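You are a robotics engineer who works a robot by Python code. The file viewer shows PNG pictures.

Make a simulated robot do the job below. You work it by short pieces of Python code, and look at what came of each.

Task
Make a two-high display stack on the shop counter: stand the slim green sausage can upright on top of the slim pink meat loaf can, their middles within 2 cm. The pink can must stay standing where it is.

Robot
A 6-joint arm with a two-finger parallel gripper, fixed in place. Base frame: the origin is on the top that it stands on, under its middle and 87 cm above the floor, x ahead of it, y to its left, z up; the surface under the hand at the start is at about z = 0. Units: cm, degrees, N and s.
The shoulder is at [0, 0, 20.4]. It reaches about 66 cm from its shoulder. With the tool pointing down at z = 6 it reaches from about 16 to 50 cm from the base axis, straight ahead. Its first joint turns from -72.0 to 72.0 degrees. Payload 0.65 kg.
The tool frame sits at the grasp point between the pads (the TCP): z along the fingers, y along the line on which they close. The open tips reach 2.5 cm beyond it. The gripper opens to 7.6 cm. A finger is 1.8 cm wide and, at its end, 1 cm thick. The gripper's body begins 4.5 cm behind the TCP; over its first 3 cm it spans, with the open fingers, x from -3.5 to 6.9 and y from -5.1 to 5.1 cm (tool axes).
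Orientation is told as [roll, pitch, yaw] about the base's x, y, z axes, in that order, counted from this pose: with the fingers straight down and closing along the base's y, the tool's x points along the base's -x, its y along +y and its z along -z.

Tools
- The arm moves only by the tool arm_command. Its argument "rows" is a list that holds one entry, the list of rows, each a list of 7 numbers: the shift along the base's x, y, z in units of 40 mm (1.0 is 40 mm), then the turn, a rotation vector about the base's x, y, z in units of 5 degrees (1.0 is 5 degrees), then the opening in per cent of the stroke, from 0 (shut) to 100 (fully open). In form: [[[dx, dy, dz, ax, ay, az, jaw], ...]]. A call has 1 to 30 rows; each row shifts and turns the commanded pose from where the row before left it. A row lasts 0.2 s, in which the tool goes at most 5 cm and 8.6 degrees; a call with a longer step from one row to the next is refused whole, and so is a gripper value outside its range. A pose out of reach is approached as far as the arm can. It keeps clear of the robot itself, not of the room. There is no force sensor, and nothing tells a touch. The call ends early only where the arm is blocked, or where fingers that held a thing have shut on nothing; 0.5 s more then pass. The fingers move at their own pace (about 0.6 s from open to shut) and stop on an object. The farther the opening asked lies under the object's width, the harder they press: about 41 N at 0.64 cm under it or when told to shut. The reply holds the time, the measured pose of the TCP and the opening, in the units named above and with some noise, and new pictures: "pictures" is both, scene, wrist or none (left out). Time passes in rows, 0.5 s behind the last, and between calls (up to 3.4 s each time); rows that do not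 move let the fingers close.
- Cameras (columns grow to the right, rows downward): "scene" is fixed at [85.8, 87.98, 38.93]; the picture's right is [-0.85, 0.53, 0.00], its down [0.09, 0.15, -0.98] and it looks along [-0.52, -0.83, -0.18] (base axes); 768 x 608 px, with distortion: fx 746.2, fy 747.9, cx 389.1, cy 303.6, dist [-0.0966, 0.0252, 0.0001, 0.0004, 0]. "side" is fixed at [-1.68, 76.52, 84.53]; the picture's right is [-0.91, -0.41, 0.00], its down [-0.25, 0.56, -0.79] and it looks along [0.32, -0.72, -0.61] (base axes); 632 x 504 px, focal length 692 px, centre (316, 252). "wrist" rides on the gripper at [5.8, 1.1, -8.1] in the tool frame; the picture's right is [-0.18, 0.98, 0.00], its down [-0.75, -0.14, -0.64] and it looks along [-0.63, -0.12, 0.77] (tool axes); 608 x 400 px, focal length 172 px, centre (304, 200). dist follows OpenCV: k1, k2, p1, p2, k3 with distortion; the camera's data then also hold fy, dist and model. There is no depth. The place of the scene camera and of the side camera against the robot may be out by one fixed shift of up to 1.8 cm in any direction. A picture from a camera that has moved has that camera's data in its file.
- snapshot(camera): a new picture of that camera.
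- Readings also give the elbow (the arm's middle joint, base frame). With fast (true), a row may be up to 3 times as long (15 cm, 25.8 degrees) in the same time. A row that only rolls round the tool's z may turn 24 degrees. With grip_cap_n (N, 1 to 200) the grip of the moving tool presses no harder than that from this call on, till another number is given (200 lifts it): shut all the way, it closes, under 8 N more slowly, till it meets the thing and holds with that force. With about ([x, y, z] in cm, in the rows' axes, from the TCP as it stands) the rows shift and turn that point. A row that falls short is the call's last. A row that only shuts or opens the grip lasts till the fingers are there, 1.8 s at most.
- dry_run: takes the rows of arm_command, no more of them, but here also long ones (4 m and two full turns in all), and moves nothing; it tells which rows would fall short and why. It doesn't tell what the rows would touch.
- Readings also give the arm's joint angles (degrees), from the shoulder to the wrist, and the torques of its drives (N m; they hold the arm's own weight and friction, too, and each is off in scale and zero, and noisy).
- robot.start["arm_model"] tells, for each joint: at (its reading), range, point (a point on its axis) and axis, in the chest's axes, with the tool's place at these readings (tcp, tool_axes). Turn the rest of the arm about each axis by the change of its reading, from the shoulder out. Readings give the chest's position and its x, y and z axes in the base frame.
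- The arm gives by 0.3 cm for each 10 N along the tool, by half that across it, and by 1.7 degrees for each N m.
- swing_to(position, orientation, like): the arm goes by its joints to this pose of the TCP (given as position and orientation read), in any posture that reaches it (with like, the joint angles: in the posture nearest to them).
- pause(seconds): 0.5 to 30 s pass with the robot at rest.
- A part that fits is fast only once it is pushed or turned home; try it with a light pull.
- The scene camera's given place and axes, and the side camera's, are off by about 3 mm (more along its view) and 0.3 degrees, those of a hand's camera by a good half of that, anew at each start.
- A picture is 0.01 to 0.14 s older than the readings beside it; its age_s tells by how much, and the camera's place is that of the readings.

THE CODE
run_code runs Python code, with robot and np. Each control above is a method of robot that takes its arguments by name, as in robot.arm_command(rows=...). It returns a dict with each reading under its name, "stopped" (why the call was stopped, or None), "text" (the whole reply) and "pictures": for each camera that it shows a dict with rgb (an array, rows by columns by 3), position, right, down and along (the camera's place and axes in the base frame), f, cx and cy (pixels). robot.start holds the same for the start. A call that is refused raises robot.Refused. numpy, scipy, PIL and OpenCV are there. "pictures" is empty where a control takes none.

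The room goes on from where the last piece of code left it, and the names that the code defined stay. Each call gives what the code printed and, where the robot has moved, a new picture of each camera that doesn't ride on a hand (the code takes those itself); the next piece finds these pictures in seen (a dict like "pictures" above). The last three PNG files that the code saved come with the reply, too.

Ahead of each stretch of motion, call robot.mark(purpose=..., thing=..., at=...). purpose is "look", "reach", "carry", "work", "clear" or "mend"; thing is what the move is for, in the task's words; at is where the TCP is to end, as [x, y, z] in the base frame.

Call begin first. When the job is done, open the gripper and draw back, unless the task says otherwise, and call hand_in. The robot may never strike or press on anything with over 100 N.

Request:
begin()

```text
The code runs in /workdir/runs/start0.
t: 0.0
position: [28.56, 3.49, 33.15]
orientation: [0.0, 0.1, 0.0]
finger_gap: 7.59
joint angles: [-7.1, 3.3, 0.0, 61.9, 0.0, 90.0, 7.1]
joint torques: [-0.49, -4.74, -0.4, -4.8, 0.08, -0.06, 0.11]
elbow: [0.91, -0.14, 40.12]
chest position: [-0.07, 0.04, 20.47]
chest axes: [[1.0, -0.0002, 0.0], [0.0002, 1.0, 0.0], [0.0, 0.0, 1.0]]
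at 0 s; pictures: scene, side
```

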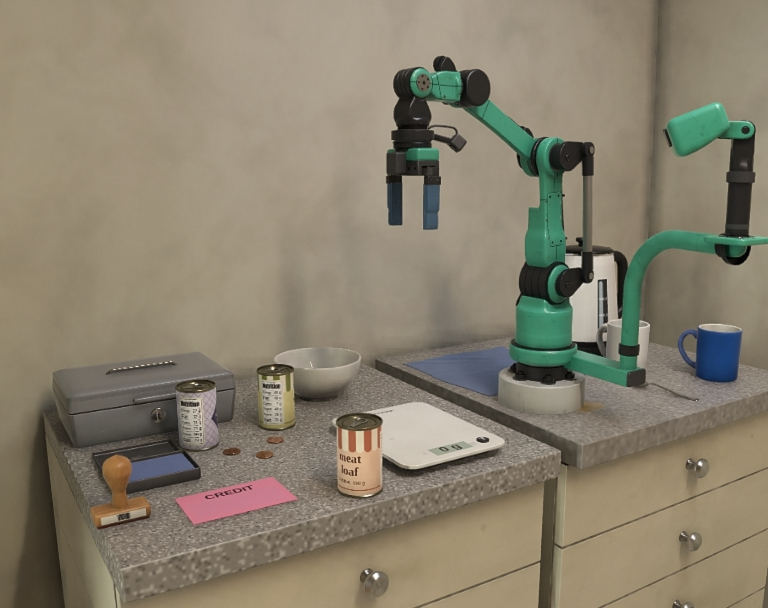

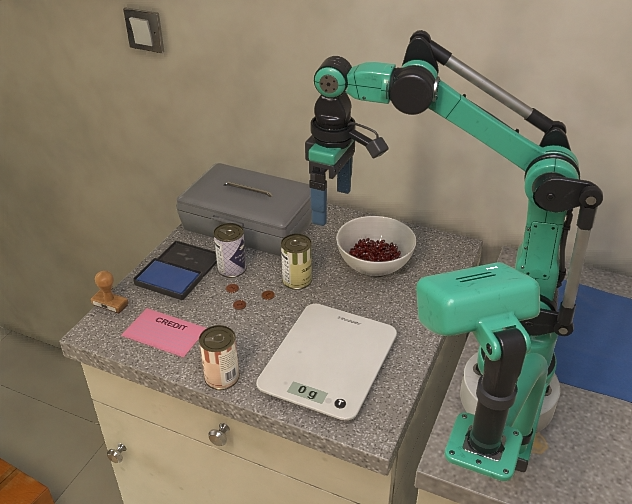

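```python
import cv2, json
from PIL import Image
s=robot.start
print({k:v for k,v in s.items() if k not in('pictures',)})
for k,p in s['pictures'].items(): print(k,{a:b for a,b in p.items() if a!='rgb'})
w=robot.snapshot(camera='wrist')
print(w['text'])
for k,p in w['pictures'].items(): print(k,{a:b for a,b in p.items() if a!='rgb'})
def crop(p,box,sc,name):
    im=Image.fromarray(p['rgb']).crop(box)
    im=im.resize((im.width*sc,im.height*sc),Image.BICUBIC); im.save(name)
crop(w['pictures']['wrist'],(0,0,608,400),2,'w.png')
crop(s['pictures']['scene'],(160,340,420,520),5,'a.png')
crop(s['pictures']['side'],(180,210,340,400),6,'b.png')
```

```text
{'stopped': None, 'text': 't: 0.0\nposition: [28.56, 3.49, 33.15]\norientation: [0.0, 0.1, 0.0]\nfinger_gap: 7.59\njoint angles: [-7.1, 3.3, 0.0, 61.9, 0.0, 90.0, 7.1]\njoint torques: [-0.49, -4.74, -0.4, -4.8, 0.08, -0.06, 0.11]\nelbow: [0.91, -0.14, 40.12]\nchest position: [-0.07, 0.04, 20.47]\nchest axes: [[1.0, -0.0002, 0.0], [0.0002, 1.0, 0.0], [0.0, 0.0, 1.0]]', 't': 0.0, 'position': [28.56, 3.49, 33.15], 'orientation': [0.0, 0.1, 0.0], 'finger_gap': 7.59, 'joint angles': [-7.1, 3.3, 0.0, 61.9, 0.0, 90.0, 7.1], 'joint torques': [-0.49, -4.74, -0.4, -4.8, 0.08, -0.06, 0.11], 'elbow': [0.91, -0.14, 40.12], 'chest position': [-0.07, 0.04, 20.47], 'chest axes': [[1.0, -0.0002, 0.0], [0.0002, 1.0, 0.0], [0.0, 0.0, 1.0]], 'arm_model': {'at': [-7.08, 3.25, 0.0, 61.87, -0.01, 89.99, 7.1], 'range': [[-69.0, 69.0], [-52.0, 84.0], [0.0, 0.0], [28.0, 167.0], [-164.0, 164.0], [-115.0, 115.0], [-172.0, 172.0]], 'point': [[0.0, 0.0, -10.4], [0.0, 0.0, 0.0], [0.34, 0.04, 5.99], [1.13, 0.14, 19.97], [18.63, 2.31, 29.4], [28.55, 3.55, 29.4], [28.55, 3.55, 23.5]], 'axis': [[0.0, 0.0, -1.0], [0.0, 0.0, 0.0], [0.0, 0.0, 0.0], [0.0, 0.0, 0.0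], [0.9924, 0.1233, 0.0], [-0.1233, 0.9924, -0.0002], [0.0001, -0.0001, -1.0]], 'slides': [False, False, False, False, False, False, False], 'tcp': [28.55, 3.54, 12.8], 'tool_axes': [[-1.0, 0.0003, -0.0001], [0.0003, 1.0, -0.0001], [0.0001, -0.0001, -1.0]]}}
scene {'position': array([85.8 , 87.98, 38.93]), 'right': array([-0.8477,  0.5305,  0.    ]), 'down': array([ 0.0943,  0.1507, -0.9841]), 'along': array([-0.522 , -0.8342, -0.1778]), 'f': 746.2, 'cx': 389.1, 'cy': 303.6, 'fy': 747.9, 'dist': array([-0.0966,  0.0252,  0.0001,  0.0004,  0.    ]), 'model': 'radial', 'age_s': 0.024}
wrist {'position': array([22.72,  4.69, 41.08]), 'right': array([1.835e-01, 9.830e-01, 3.000e-04]), 'down': array([ 0.7525, -0.1405,  0.6434]), 'along': array([ 0.6326, -0.1179, -0.7655]), 'f': 172.2, 'cx': 304.0, 'cy': 200.0, 'age_s': 0.031}
side {'position': array([-1.68, 76.52, 84.53]), 'right': array([-0.9138, -0.4061,  0.    ]), 'down': array([-0.2484,  0.559 , -0.7911]), 'along': array([ 0.3213, -0.7229, -0.6117]), 'f': 692.4, 'cx': 316.0, 'cy': 252.0, 'age_s': 0.045}
taken
wrist {'position': array([22.72,  4.69, 41.08]), 'right': array([1.835e-01, 9.830e-01, 3.000e-04]), 'down': array([ 0.7525, -0.1405,  0.6434]), 'along': array([ 0.6326, -0.1179, -0.7655]), 'f': 172.2, 'cx': 304.0, 'cy': 200.0, 'age_s': 0.031}
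at 0 s; pictures: w.png, a.png, b.png
```

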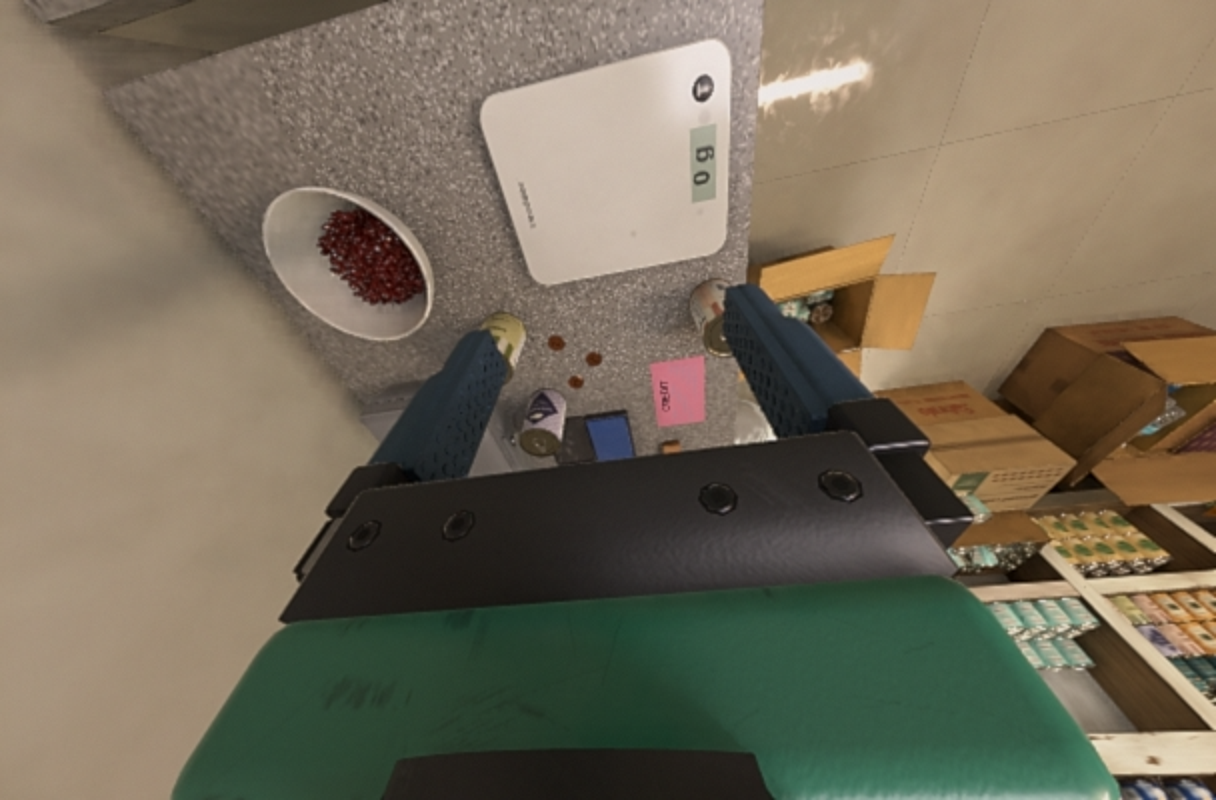

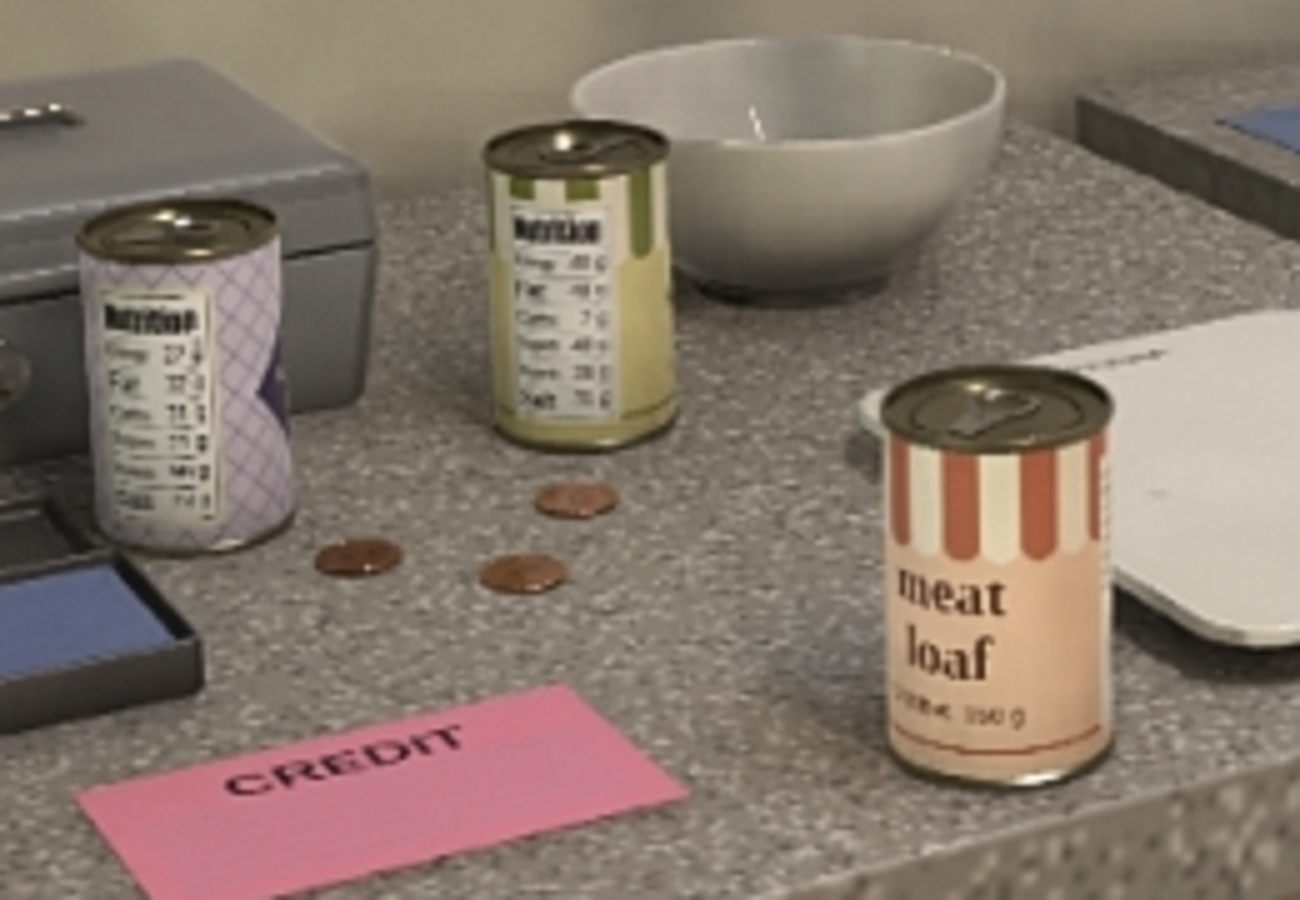

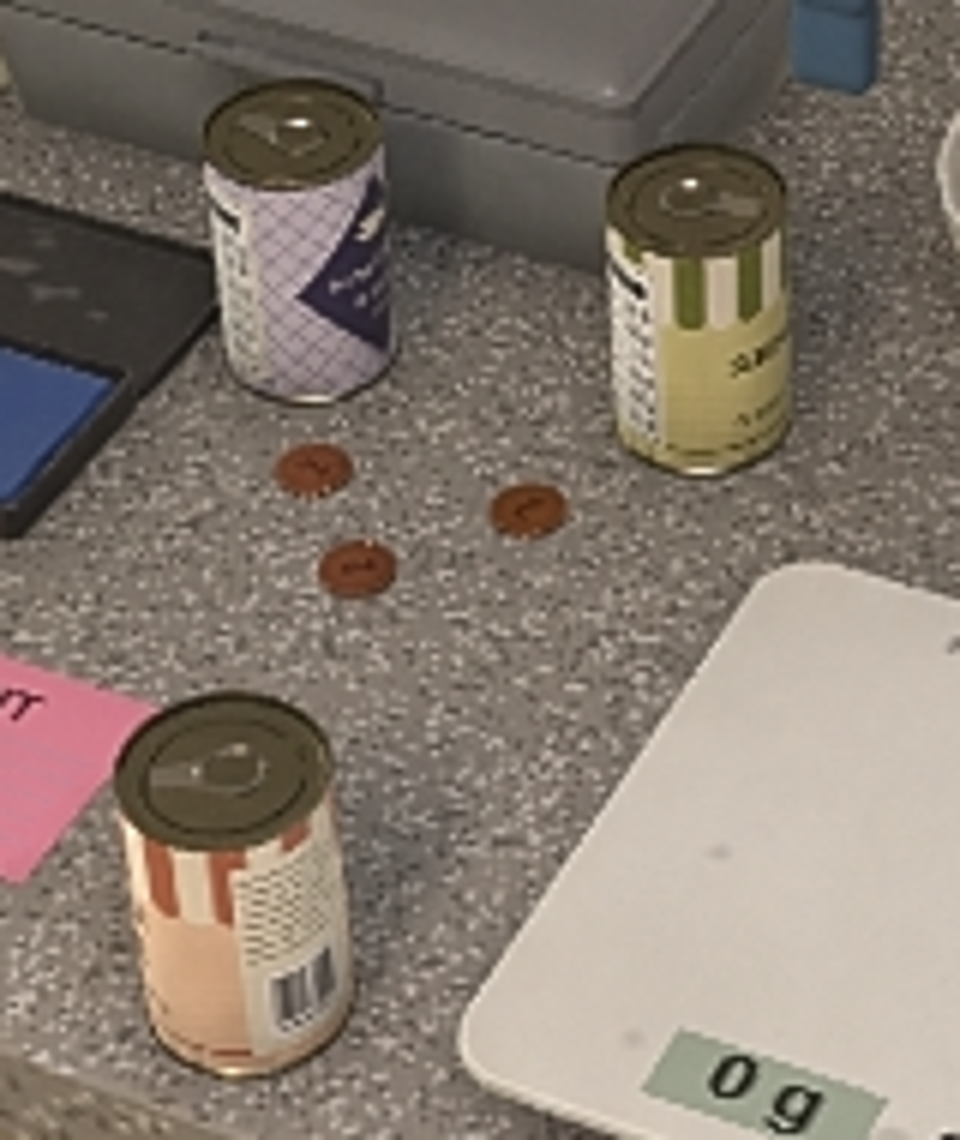

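```python
from scipy.optimize import least_squares
P0=dict(s['pictures']); 
def proj(p,X,sh=np.zeros(3)):
    X=np.atleast_2d(X)-(p['position']+sh)
    x=X@p['right']/(X@p['along']); y=X@p['down']/(X@p['along'])
    if 'dist' in p:
        k1,k2,p1,p2,k3=p['dist']; r2=x*x+y*y; q=1+k1*r2+k2*r2**2+k3*r2**3
        x,y=x*q+2*p1*x*y+p2*(r2+2*x*x), y*q+p1*(r2+2*y*y)+2*p2*x*y
    return np.c_[p['f']*x+p['cx'],p.get('fy',p['f'])*y+p['cy']]
def ray(p,uv):
    x=(uv[0]-p['cx'])/p['f']; y=(uv[1]-p['cy'])/p.get('fy',p['f'])
    if 'dist' in p:
        x,y=cv2.undistortPoints(np.array([[[x,y]]],float),np.eye(3),np.array(p['dist'],float))[0,0]
    d=x*p['right']+y*p['down']+p['along']; return d/np.linalg.norm(d)
def tri(obs):
    A=np.zeros((3,3));b=np.zeros(3)
    for p,uv in obs:
        d=ray(p,uv);M=np.eye(3)-np.outer(d,d);A+=M;b+=M@p['position']
    X=np.linalg.solve(A,b)
    return X.round(2),[ (proj(p,X)[0]-uv).round(1) for p,uv in obs]
def onz(p,uv,z):
    d=ray(p,uv); return (p['position']+d*(z-p['position'][2])/d[2]).round(2)
A=lambda u,v:np.array([160+u/5-.5,340+v/5-.5]); B=lambda u,v:np.array([180+u/6-.5,210+v/6-.5]); W=lambda u,v:np.array([u/2-.5,v/2-.5])
sc,sd,wr=P0['scene'],P0['side'],P0['wrist']
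pts={'gtop':(A(576,148),B(697,199),None),'ptop':(A(997,408),B(224,771),None),'vtop':(A(177,230),B(294,133),W(540,441)),
'c1':(A(576,500),B(529,510),W(557,343)),'c2':(A(523,573),B(357,568),W(594,359)),'c3':(A(358,557),B(314,469),W(576,382))}
for k,(a,b,c) in pts.items():
    X,r=tri([(sc,a),(sd,b)]); print(k,X,r, None if c is None else (onz(wr,c,X[2]),onz(wr,c,0.15)))
crop(sc,(360,120,480,240),8,'a.png'); crop(sd,(290,120,400,240),8,'b.png'); crop(wr,(220,120,400,240),7,'w.png')
```

```text
gtop [ 42.52 -13.8    9.06] [array([0.3, 0.4]), array([-0.1, -0.4])] None
ptop [43.22 13.09  8.94] [array([0.2, 0.3]), array([-0.1, -0.3])] None
vtop [ 55.51 -12.04   8.89] [array([0.4, 0.6]), array([-0.2, -0.5])] (array([ 54.56, -10.74,   8.89]), array([ 63.2 , -14.93,   0.15]))
c1 [45.49 -7.68  0.38] [array([0.2, 0.3]), array([-0.1, -0.2])] (array([44.99, -6.61,  0.38]), array([45.12, -6.68,  0.15]))
c2 [49.03 -3.21  0.38] [array([0.2, 0.3]), array([-0.1, -0.2])] (array([48.42, -2.23,  0.38]), array([48.56, -2.27,  0.15]))
c3 [52.5  -6.72  0.36] [array([0.2, 0.3]), array([-0.1, -0.3])] (array([51.87, -5.7 ,  0.36]), array([52.02, -5.75,  0.15]))
at 0 s; pictures: a.png, b.png, w.png
```

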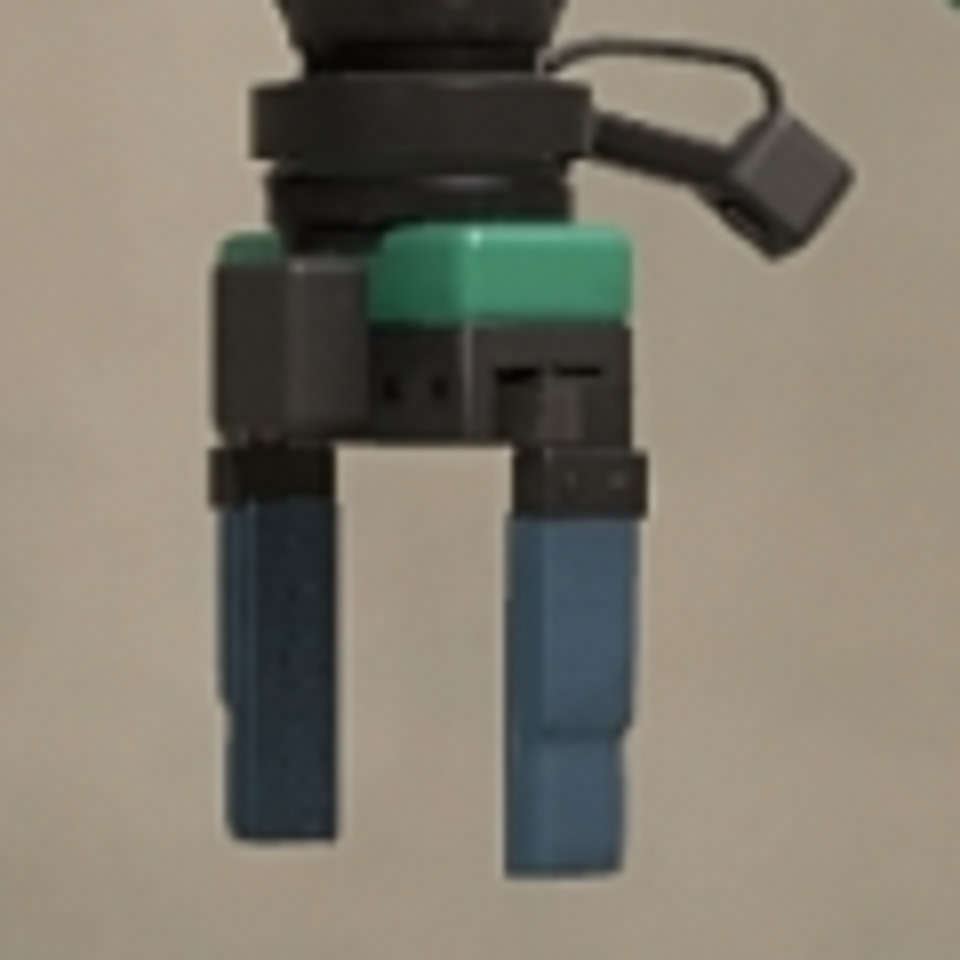

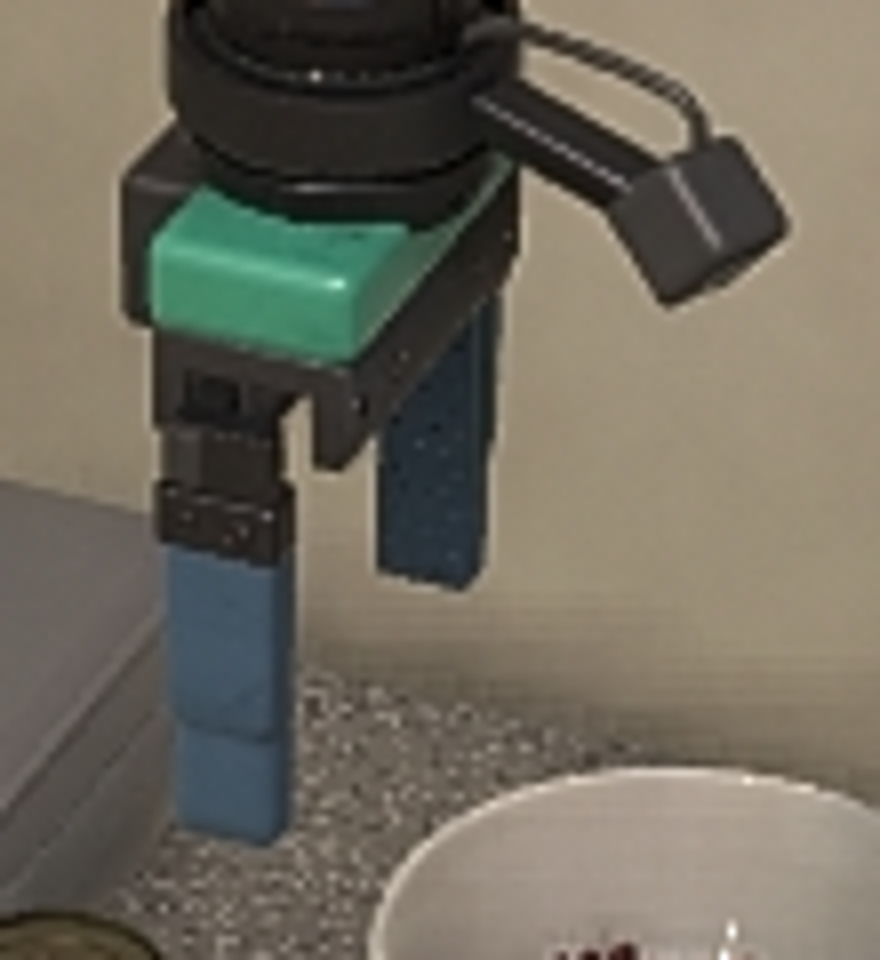

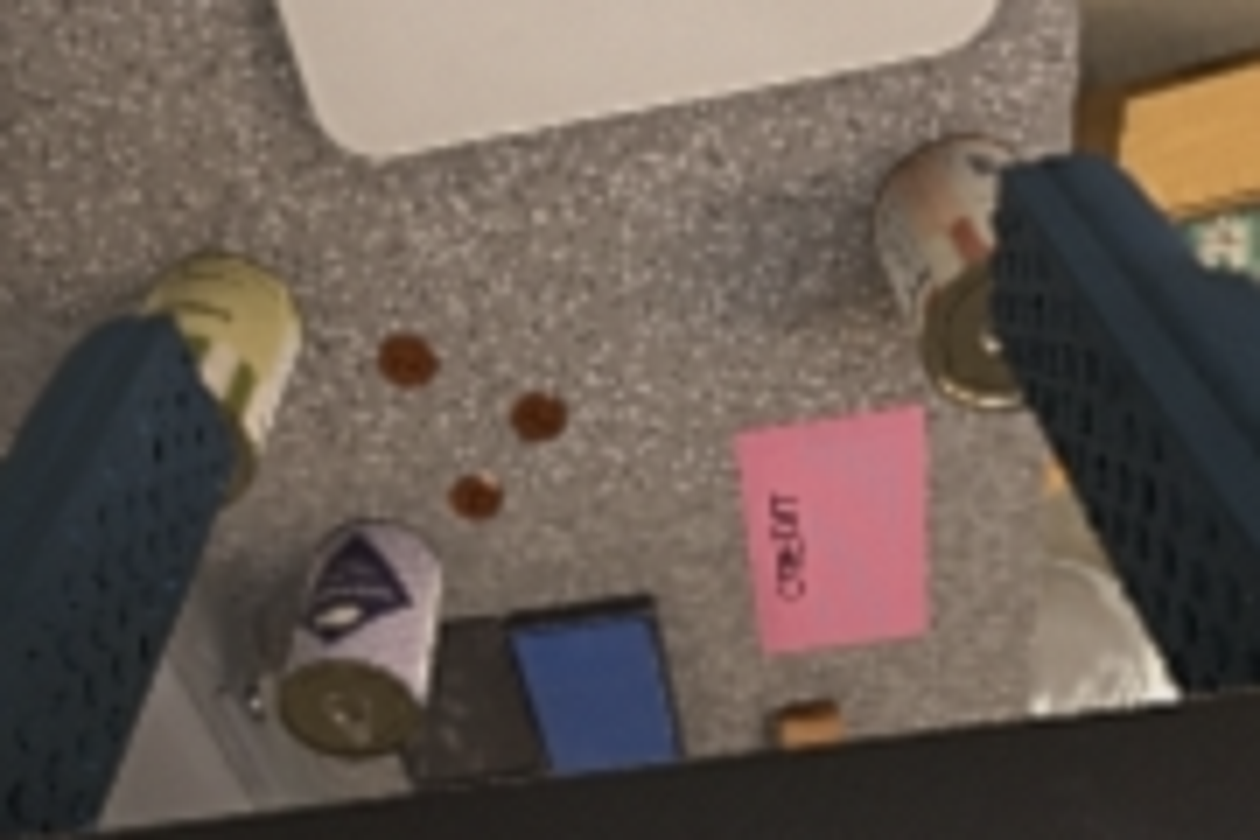

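```python
A2=lambda u,v:np.array([360+u/8-.5,120+v/8-.5]); B2=lambda u,v:np.array([290+u/8-.5,120+v/8-.5])
print(tri([(sc,A2(583,875)),(sd,B2(224,837))]),[28.56,8.29,30.65])
print(tri([(sc,A2(297,840)),(sd,B2(422,581))]),[28.56,-.31,30.65])
def circ(c,r,z,n=90):
    t=np.linspace(0,2*np.pi,n); return np.c_[c[0]+r*np.cos(t),c[1]+r*np.sin(t),np.full(n,z)]
def over(p,box,k,name,curves,sh=np.zeros(3)):
    im=Image.fromarray(p['rgb']).crop(box); im=np.array(im.resize((im.width*k,im.height*k),Image.BICUBIC))
    for C in curves:
        uv=(proj(p,C,sh)+.5-np.array(box[:2]))*k
        for q in uv: cv2.circle(im,(int(round(q[0])),int(round(q[1]))),1,(0,255,255),-1)
    Image.fromarray(im).save(name)
cs=[circ([42.52,-13.8],2.65,9.06),circ([42.52,-13.8],2.65,.3),circ([43.22,13.09],2.65,8.94),circ([43.22,13.09],2.65,.3)]
over(sc,(160,340,420,520),5,'a.png',cs); over(sd,(180,210,340,400),6,'b.png',cs)
sh=np.array([-.55,1.0,-.2])
over(wr,(220,120,400,240),7,'w.png',[c+sh for c in cs])
```

```text
(array([28.74,  7.63, 31.08]), [array([0.3, 0.5]), array([-0.2, -0.5])]) [28.56, 8.29, 30.65]
(array([28.75, -1.06, 31.07]), [array([0.5, 0.7]), array([-0.3, -0.8])]) [28.56, -0.31, 30.65]
at 0 s; pictures: a.png, b.png, w.png
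```

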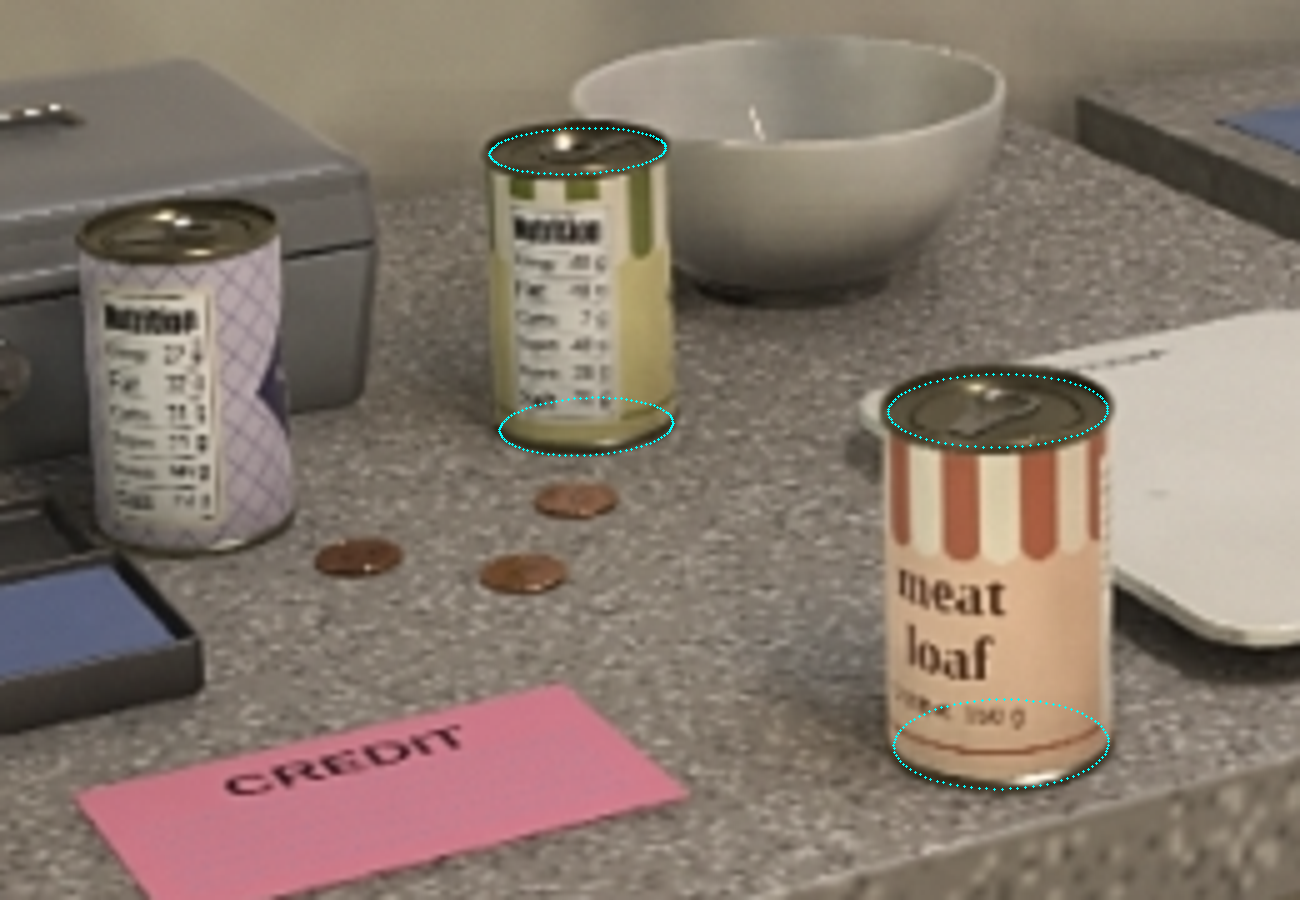

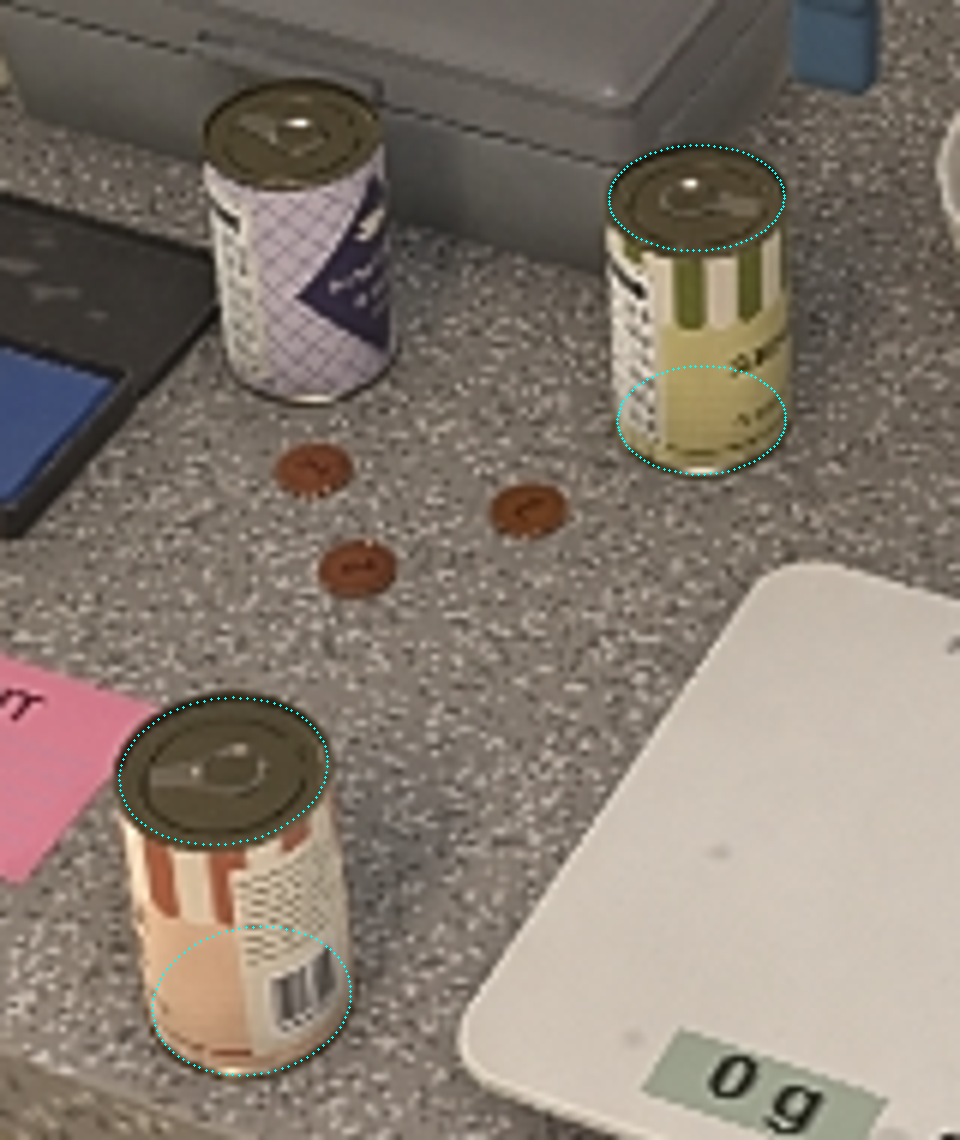

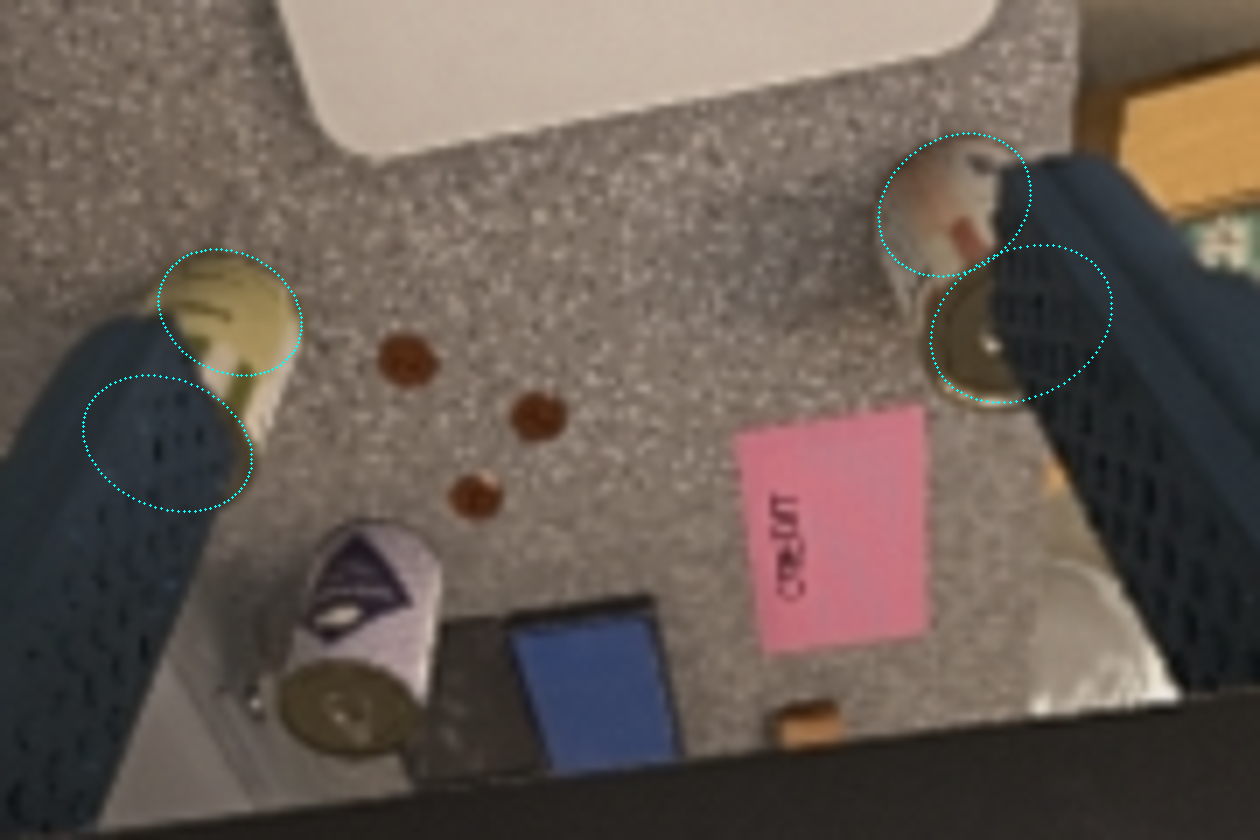

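```python
print('box corner',tri([(sc,A(366,172)),(sd,B(622,108))]))
print('bowl',tri([(sc,A(790,88)),(sd,np.array([376,239.]))]))
cur=np.array([28.56,3.49,33.15])
def rows_to(points,start,jaw):
    R=[];p=np.array(start,float)
    for q in points:
        q=np.array(q,float);R.append([*((q-p)/4).tolist(),0,0,0,jaw]);p=q
    return R
d=robot.dry_run(rows=[rows_to([[42.1,-12.9,15],[42.1,-12.9,5.8],[42.1,-12.9,17.5],[42.8,14,17.5],[42.8,14,14.5],[42.8,14,23],[38,12,27]],cur,100)])
print(d['text'])
```

```text
box corner (array([ 47.47, -18.64,   7.86]), [array([0.4, 0.5]), array([-0.2, -0.5])])
bowl (array([ 30.45, -23.36,   7.16]), [array([0.6, 0.8]), array([-0.2, -0.9])])
every row is in reach
at 0 s; pictures: scene, side
```

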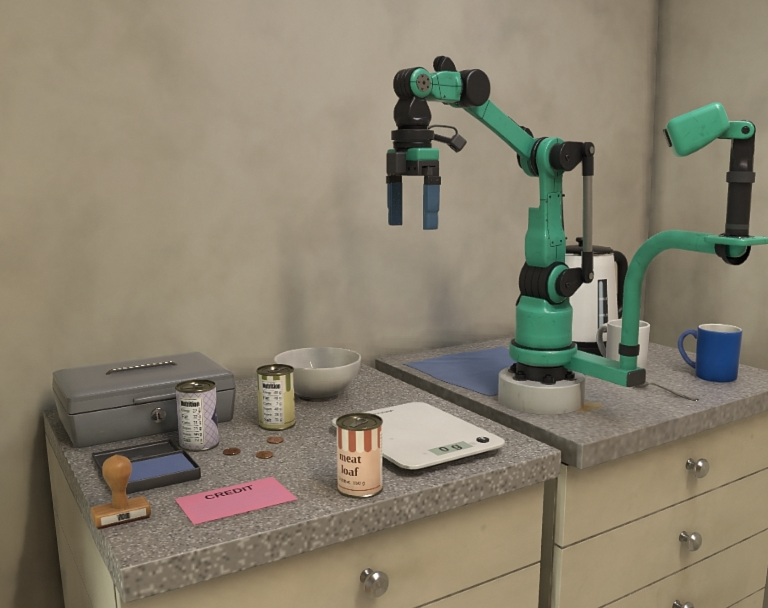

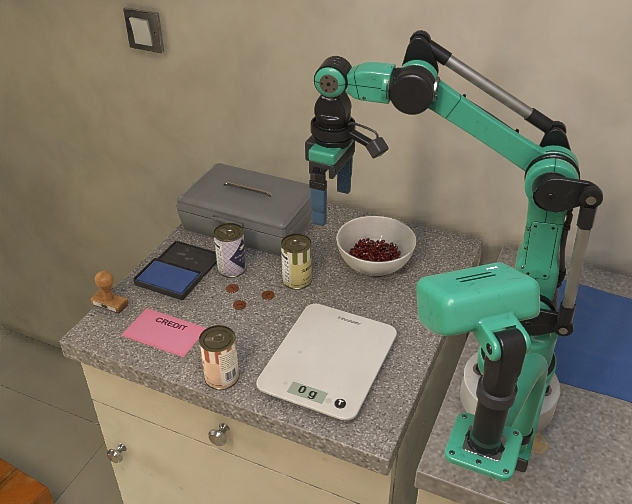

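```python
from math import comb
def bez(ctrl,n):
    ctrl=np.array(ctrl,float);m=len(ctrl)-1
    t=np.linspace(0,1,400)[:,None]
    C=sum(comb(m,i)*t**i*(1-t)**(m-i)*ctrl[i] for i in range(m+1))
    L=np.r_[0,np.cumsum(np.linalg.norm(np.diff(C,axis=0),axis=1))]
    u=np.arange(1,n+1)/n; u=u*u*(3-2*u)
    return np.c_[[np.interp(u*L[-1],L,C[:,k]) for k in range(3)]].T
G=np.array([42.1,-12.9])
pts=bez([cur,[*G,22],[*G,14]],13)
robot.mark(purpose='reach',thing='slim green sausage can',at=[42.1,-12.9,5.8])
r=robot.arm_command(rows=[rows_to(pts,cur,100)],pictures='both'); cur=pts[-1]
print(r['text'], r['pictures'].keys())
w1=r['pictures']['wrist']; print({a:b for a,b in w1.items() if a!='rgb'})
over(w1,(200,60,608,280),3,'w.png',[circ(G,2.75,8.7),circ(G,2.75,0),circ([42.8,14],2.75,8.7),circ([42.8,14],2.75,0)])
```

```text
t: 3.0
position: [41.91, -12.76, 13.95]
orientation: [0.0, 0.1, 0.0]
finger_gap: 7.59
joint angles: [16.8, 45.5, 0.0, 101.2, 0.0, 90.0, -16.8]
joint torques: [-0.51, -9.43, -0.5, -5.42, 0.06, -0.05, 0.15]
elbow: [13.9, -4.08, 34.14]
joints allow a turn about the tool's z of: [180.0, -150.0]
chest position: [-0.07, 0.04, 20.47]
chest axes: [[1.0, 0.0, 0.0], [0.0, 1.0, 0.0], [0.0, 0.0, 1.0]] dict_keys(['scene', 'wrist'])
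{'position': array([ 36.12, -11.61,  21.97]), 'right': array([0.1844, 0.9828, 0.0012]), 'down': array([ 0.7525, -0.1419,  0.6431]), 'along': array([ 0.6323, -0.1177, -0.7658]), 'f': 172.2, 'cx': 304.0, 'cy': 200.0, 'age_s': 0.029}
at 3 s; pictures: scene, side, w.png
```

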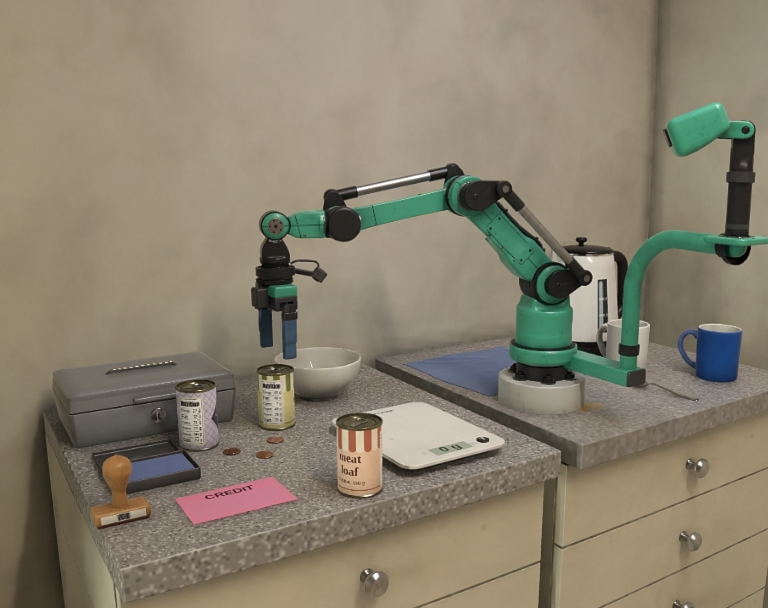

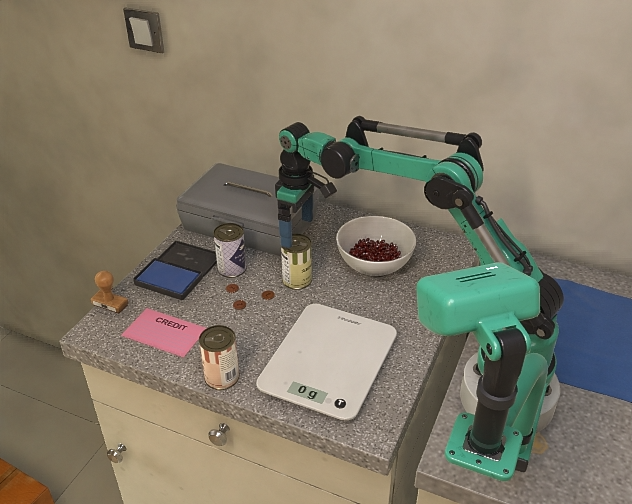

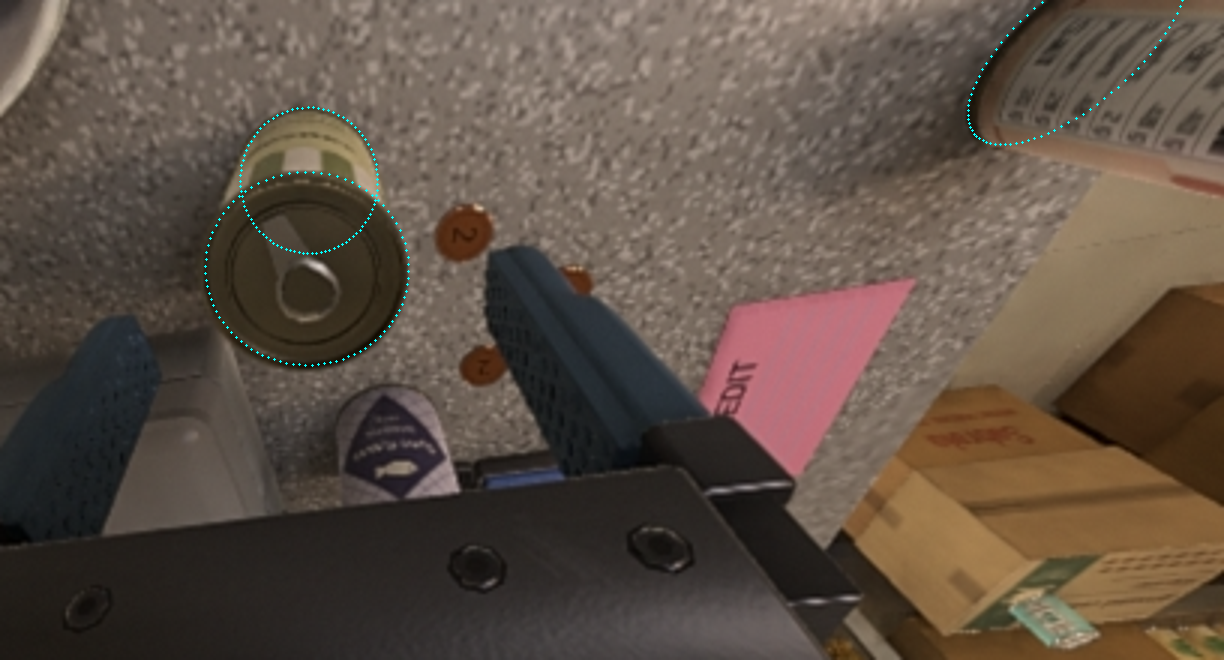

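```python
tgt=np.array([42.22,-13.03,5.8])
pts=bez([cur,tgt],7)
rows=rows_to(pts,cur,100)+[[0,0,0,0,0,0,0]]
robot.mark(purpose='reach',thing='slim green sausage can',at=[42.1,-12.9,5.8])
r=robot.arm_command(rows=[rows],pictures='both',grip_cap_n=25); cur=pts[-1]
print(r['text'])
w2=r['pictures']['wrist']; grasp=np.array(r['position'])
over(w2,(150,60,480,300),4,'w.png',[circ(G,2.75,8.7),circ(G,2.75,0)])
crop(r['pictures']['scene'],(220,310,340,450),7,'a.png')
```

```text
t: 6.0
position: [42.29, -13.07, 5.66]
orientation: [-0.1, 0.1, 0.0]
finger_gap: 5.67
joint angles: [17.2, 55.8, 0.0, 117.8, -0.1, 90.0, -17.2]
joint torques: [-0.34, -10.11, -0.45, -5.08, 0.13, -0.06, 0.12]
elbow: [16.06, -4.88, 31.57]
joints allow a turn about the tool's z of: [190.0, -150.0]
chest position: [-0.07, 0.04, 20.47]
chest axes: [[1.0, 0.0, 0.0], [0.0, 1.0, 0.0], [0.0, 0.0, 1.0]]
at 6 s; pictures: scene, side, w.png, a.png
```

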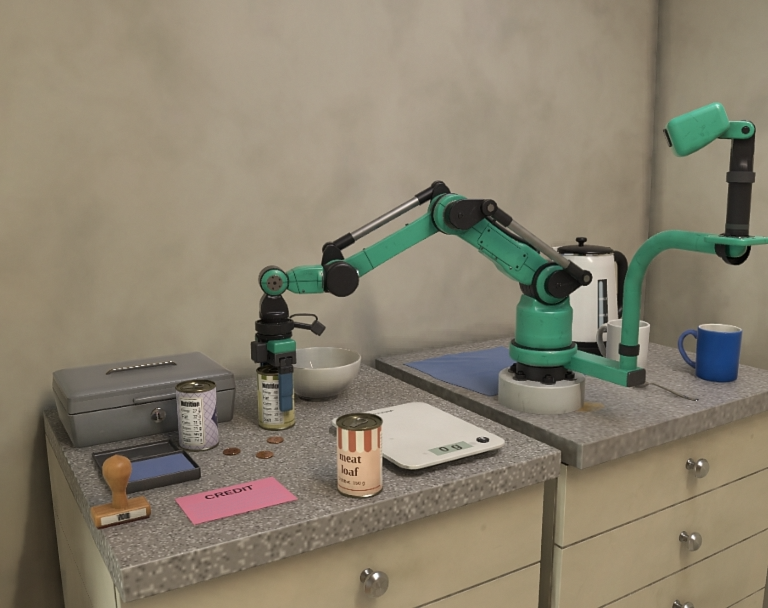

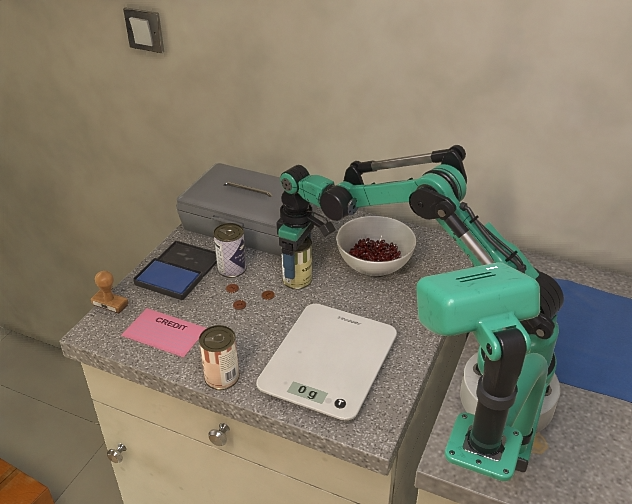

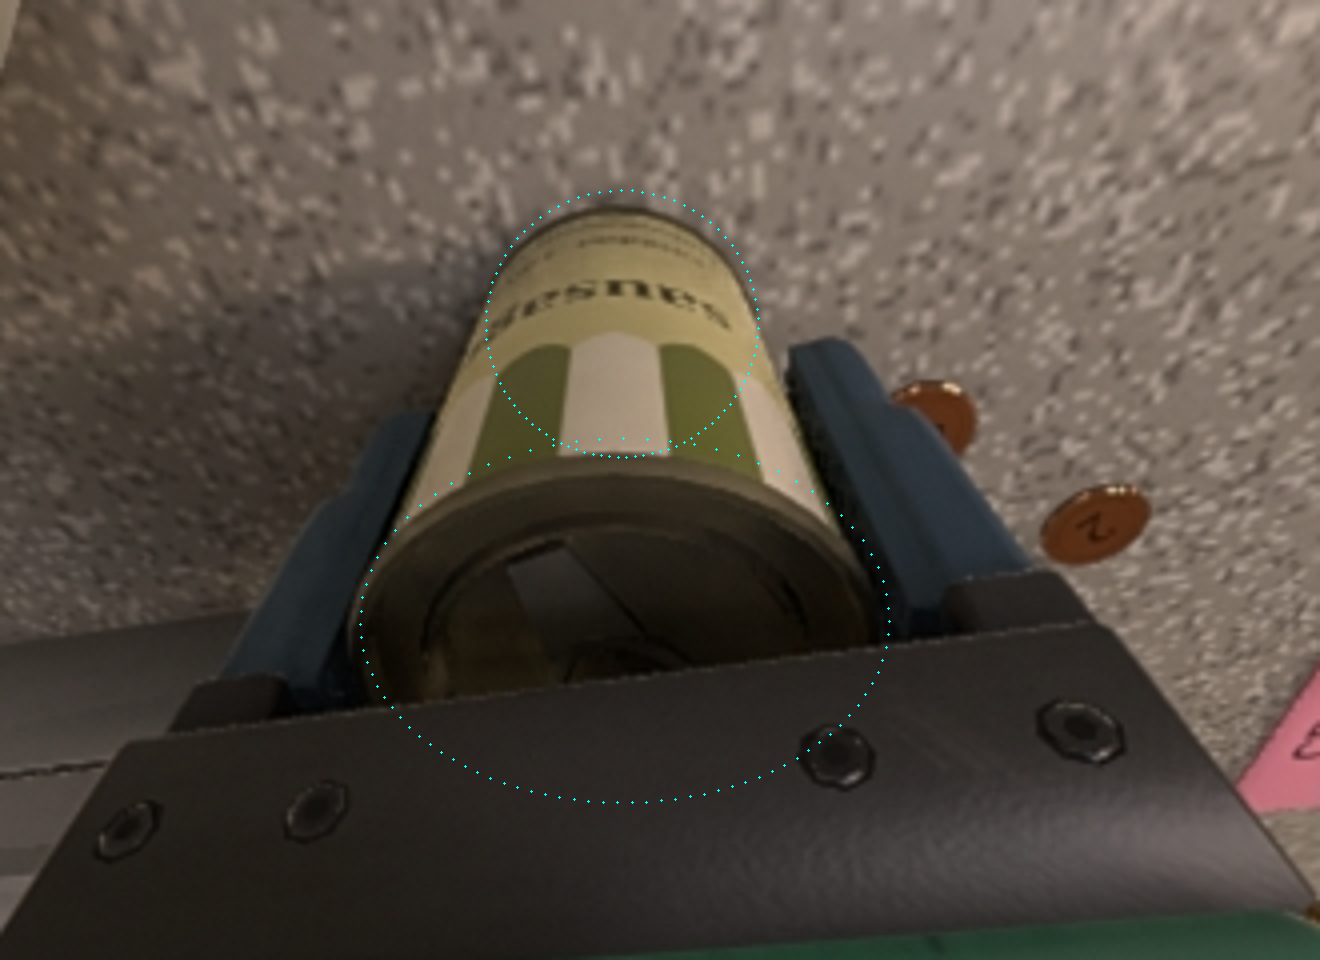

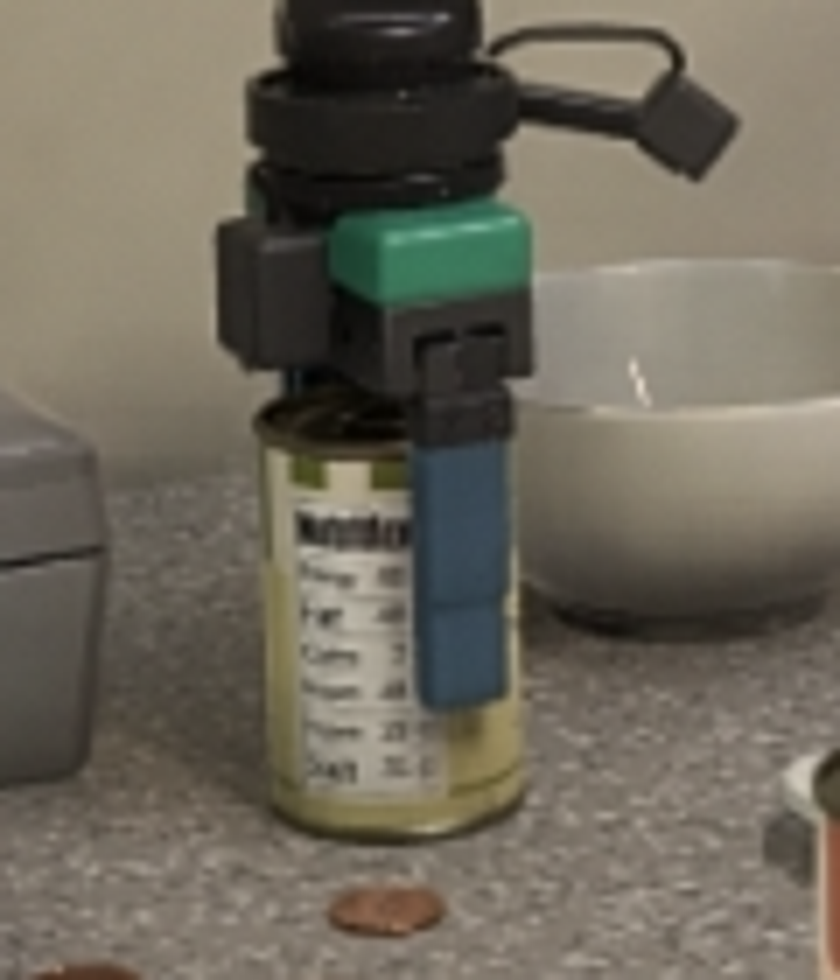

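```python
Pk=np.array([42.9,13.9])
pts=bez([cur,[*cur[:2],19],[42.5,0,20],[*Pk,21],[*Pk,16.5]],18)
print(pts.round(1))
robot.mark(purpose='carry',thing='slim green sausage can',at=[42.9,13.9,14.4])
r=robot.arm_command(rows=[rows_to(pts,cur,0)],pictures='both'); cur=pts[-1]
print(r['text'])
w3=r['pictures']['wrist']; 
over(w3,(150,60,480,300),4,'w.png',[circ(Pk,2.8,8.7),circ(Pk,2.8,0)])
sc3=r['pictures']['scene']; sd3=robot.snapshot(camera='side')['pictures']['side']
crop(sc3,(310,310,410,510),6,'a.png'); crop(sd3,(170,250,270,400),8,'b.png')
```

```text
[[ 42.2 -13.    6.1]
 [ 42.2 -13.    7. ]
 [ 42.2 -12.8   8.4]
 [ 42.2 -12.4  10.2]
 [ 42.3 -11.4  12.2]
 [ 42.3  -9.9  14.2]
 [ 42.3  -7.8  15.9]
 [ 42.4  -5.3  17.3]
 [ 42.5  -2.5  18.3]
 [ 42.5   0.4  18.9]
 [ 42.6   3.2  19.3]
 [ 42.7   5.9  19.4]
 [ 42.7   8.4  19.3]
 [ 42.8  10.6  19. ]
 [ 42.9  12.4  18.5]
 [ 42.9  13.5  17.6]
 [ 42.9  13.9  16.8]
 [ 42.9  13.9  16.5]]
t: 9.9
position: [42.82, 13.83, 16.48]
orientation: [0.0, 0.1, 0.0]
finger_gap: 5.65
joint angles: [-17.9, 49.1, 0.0, 90.9, 0.0, 90.0, 17.9]
joint torques: [-0.34, -9.89, -0.46, -6.27, 0.1, -0.05, 0.09]
elbow: [14.35, 4.63, 33.71]
joints allow a turn about the tool's z of: [150.0, -190.0]
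chest position: [-0.07, 0.04, 20.47]
chest axes: [[1.0, 0.0, 0.0], [0.0, 1.0, 0.0], [0.0, 0.0, 1.0]]
at 10 s; pictures: scene, side, w.png, a.png, b.png
```

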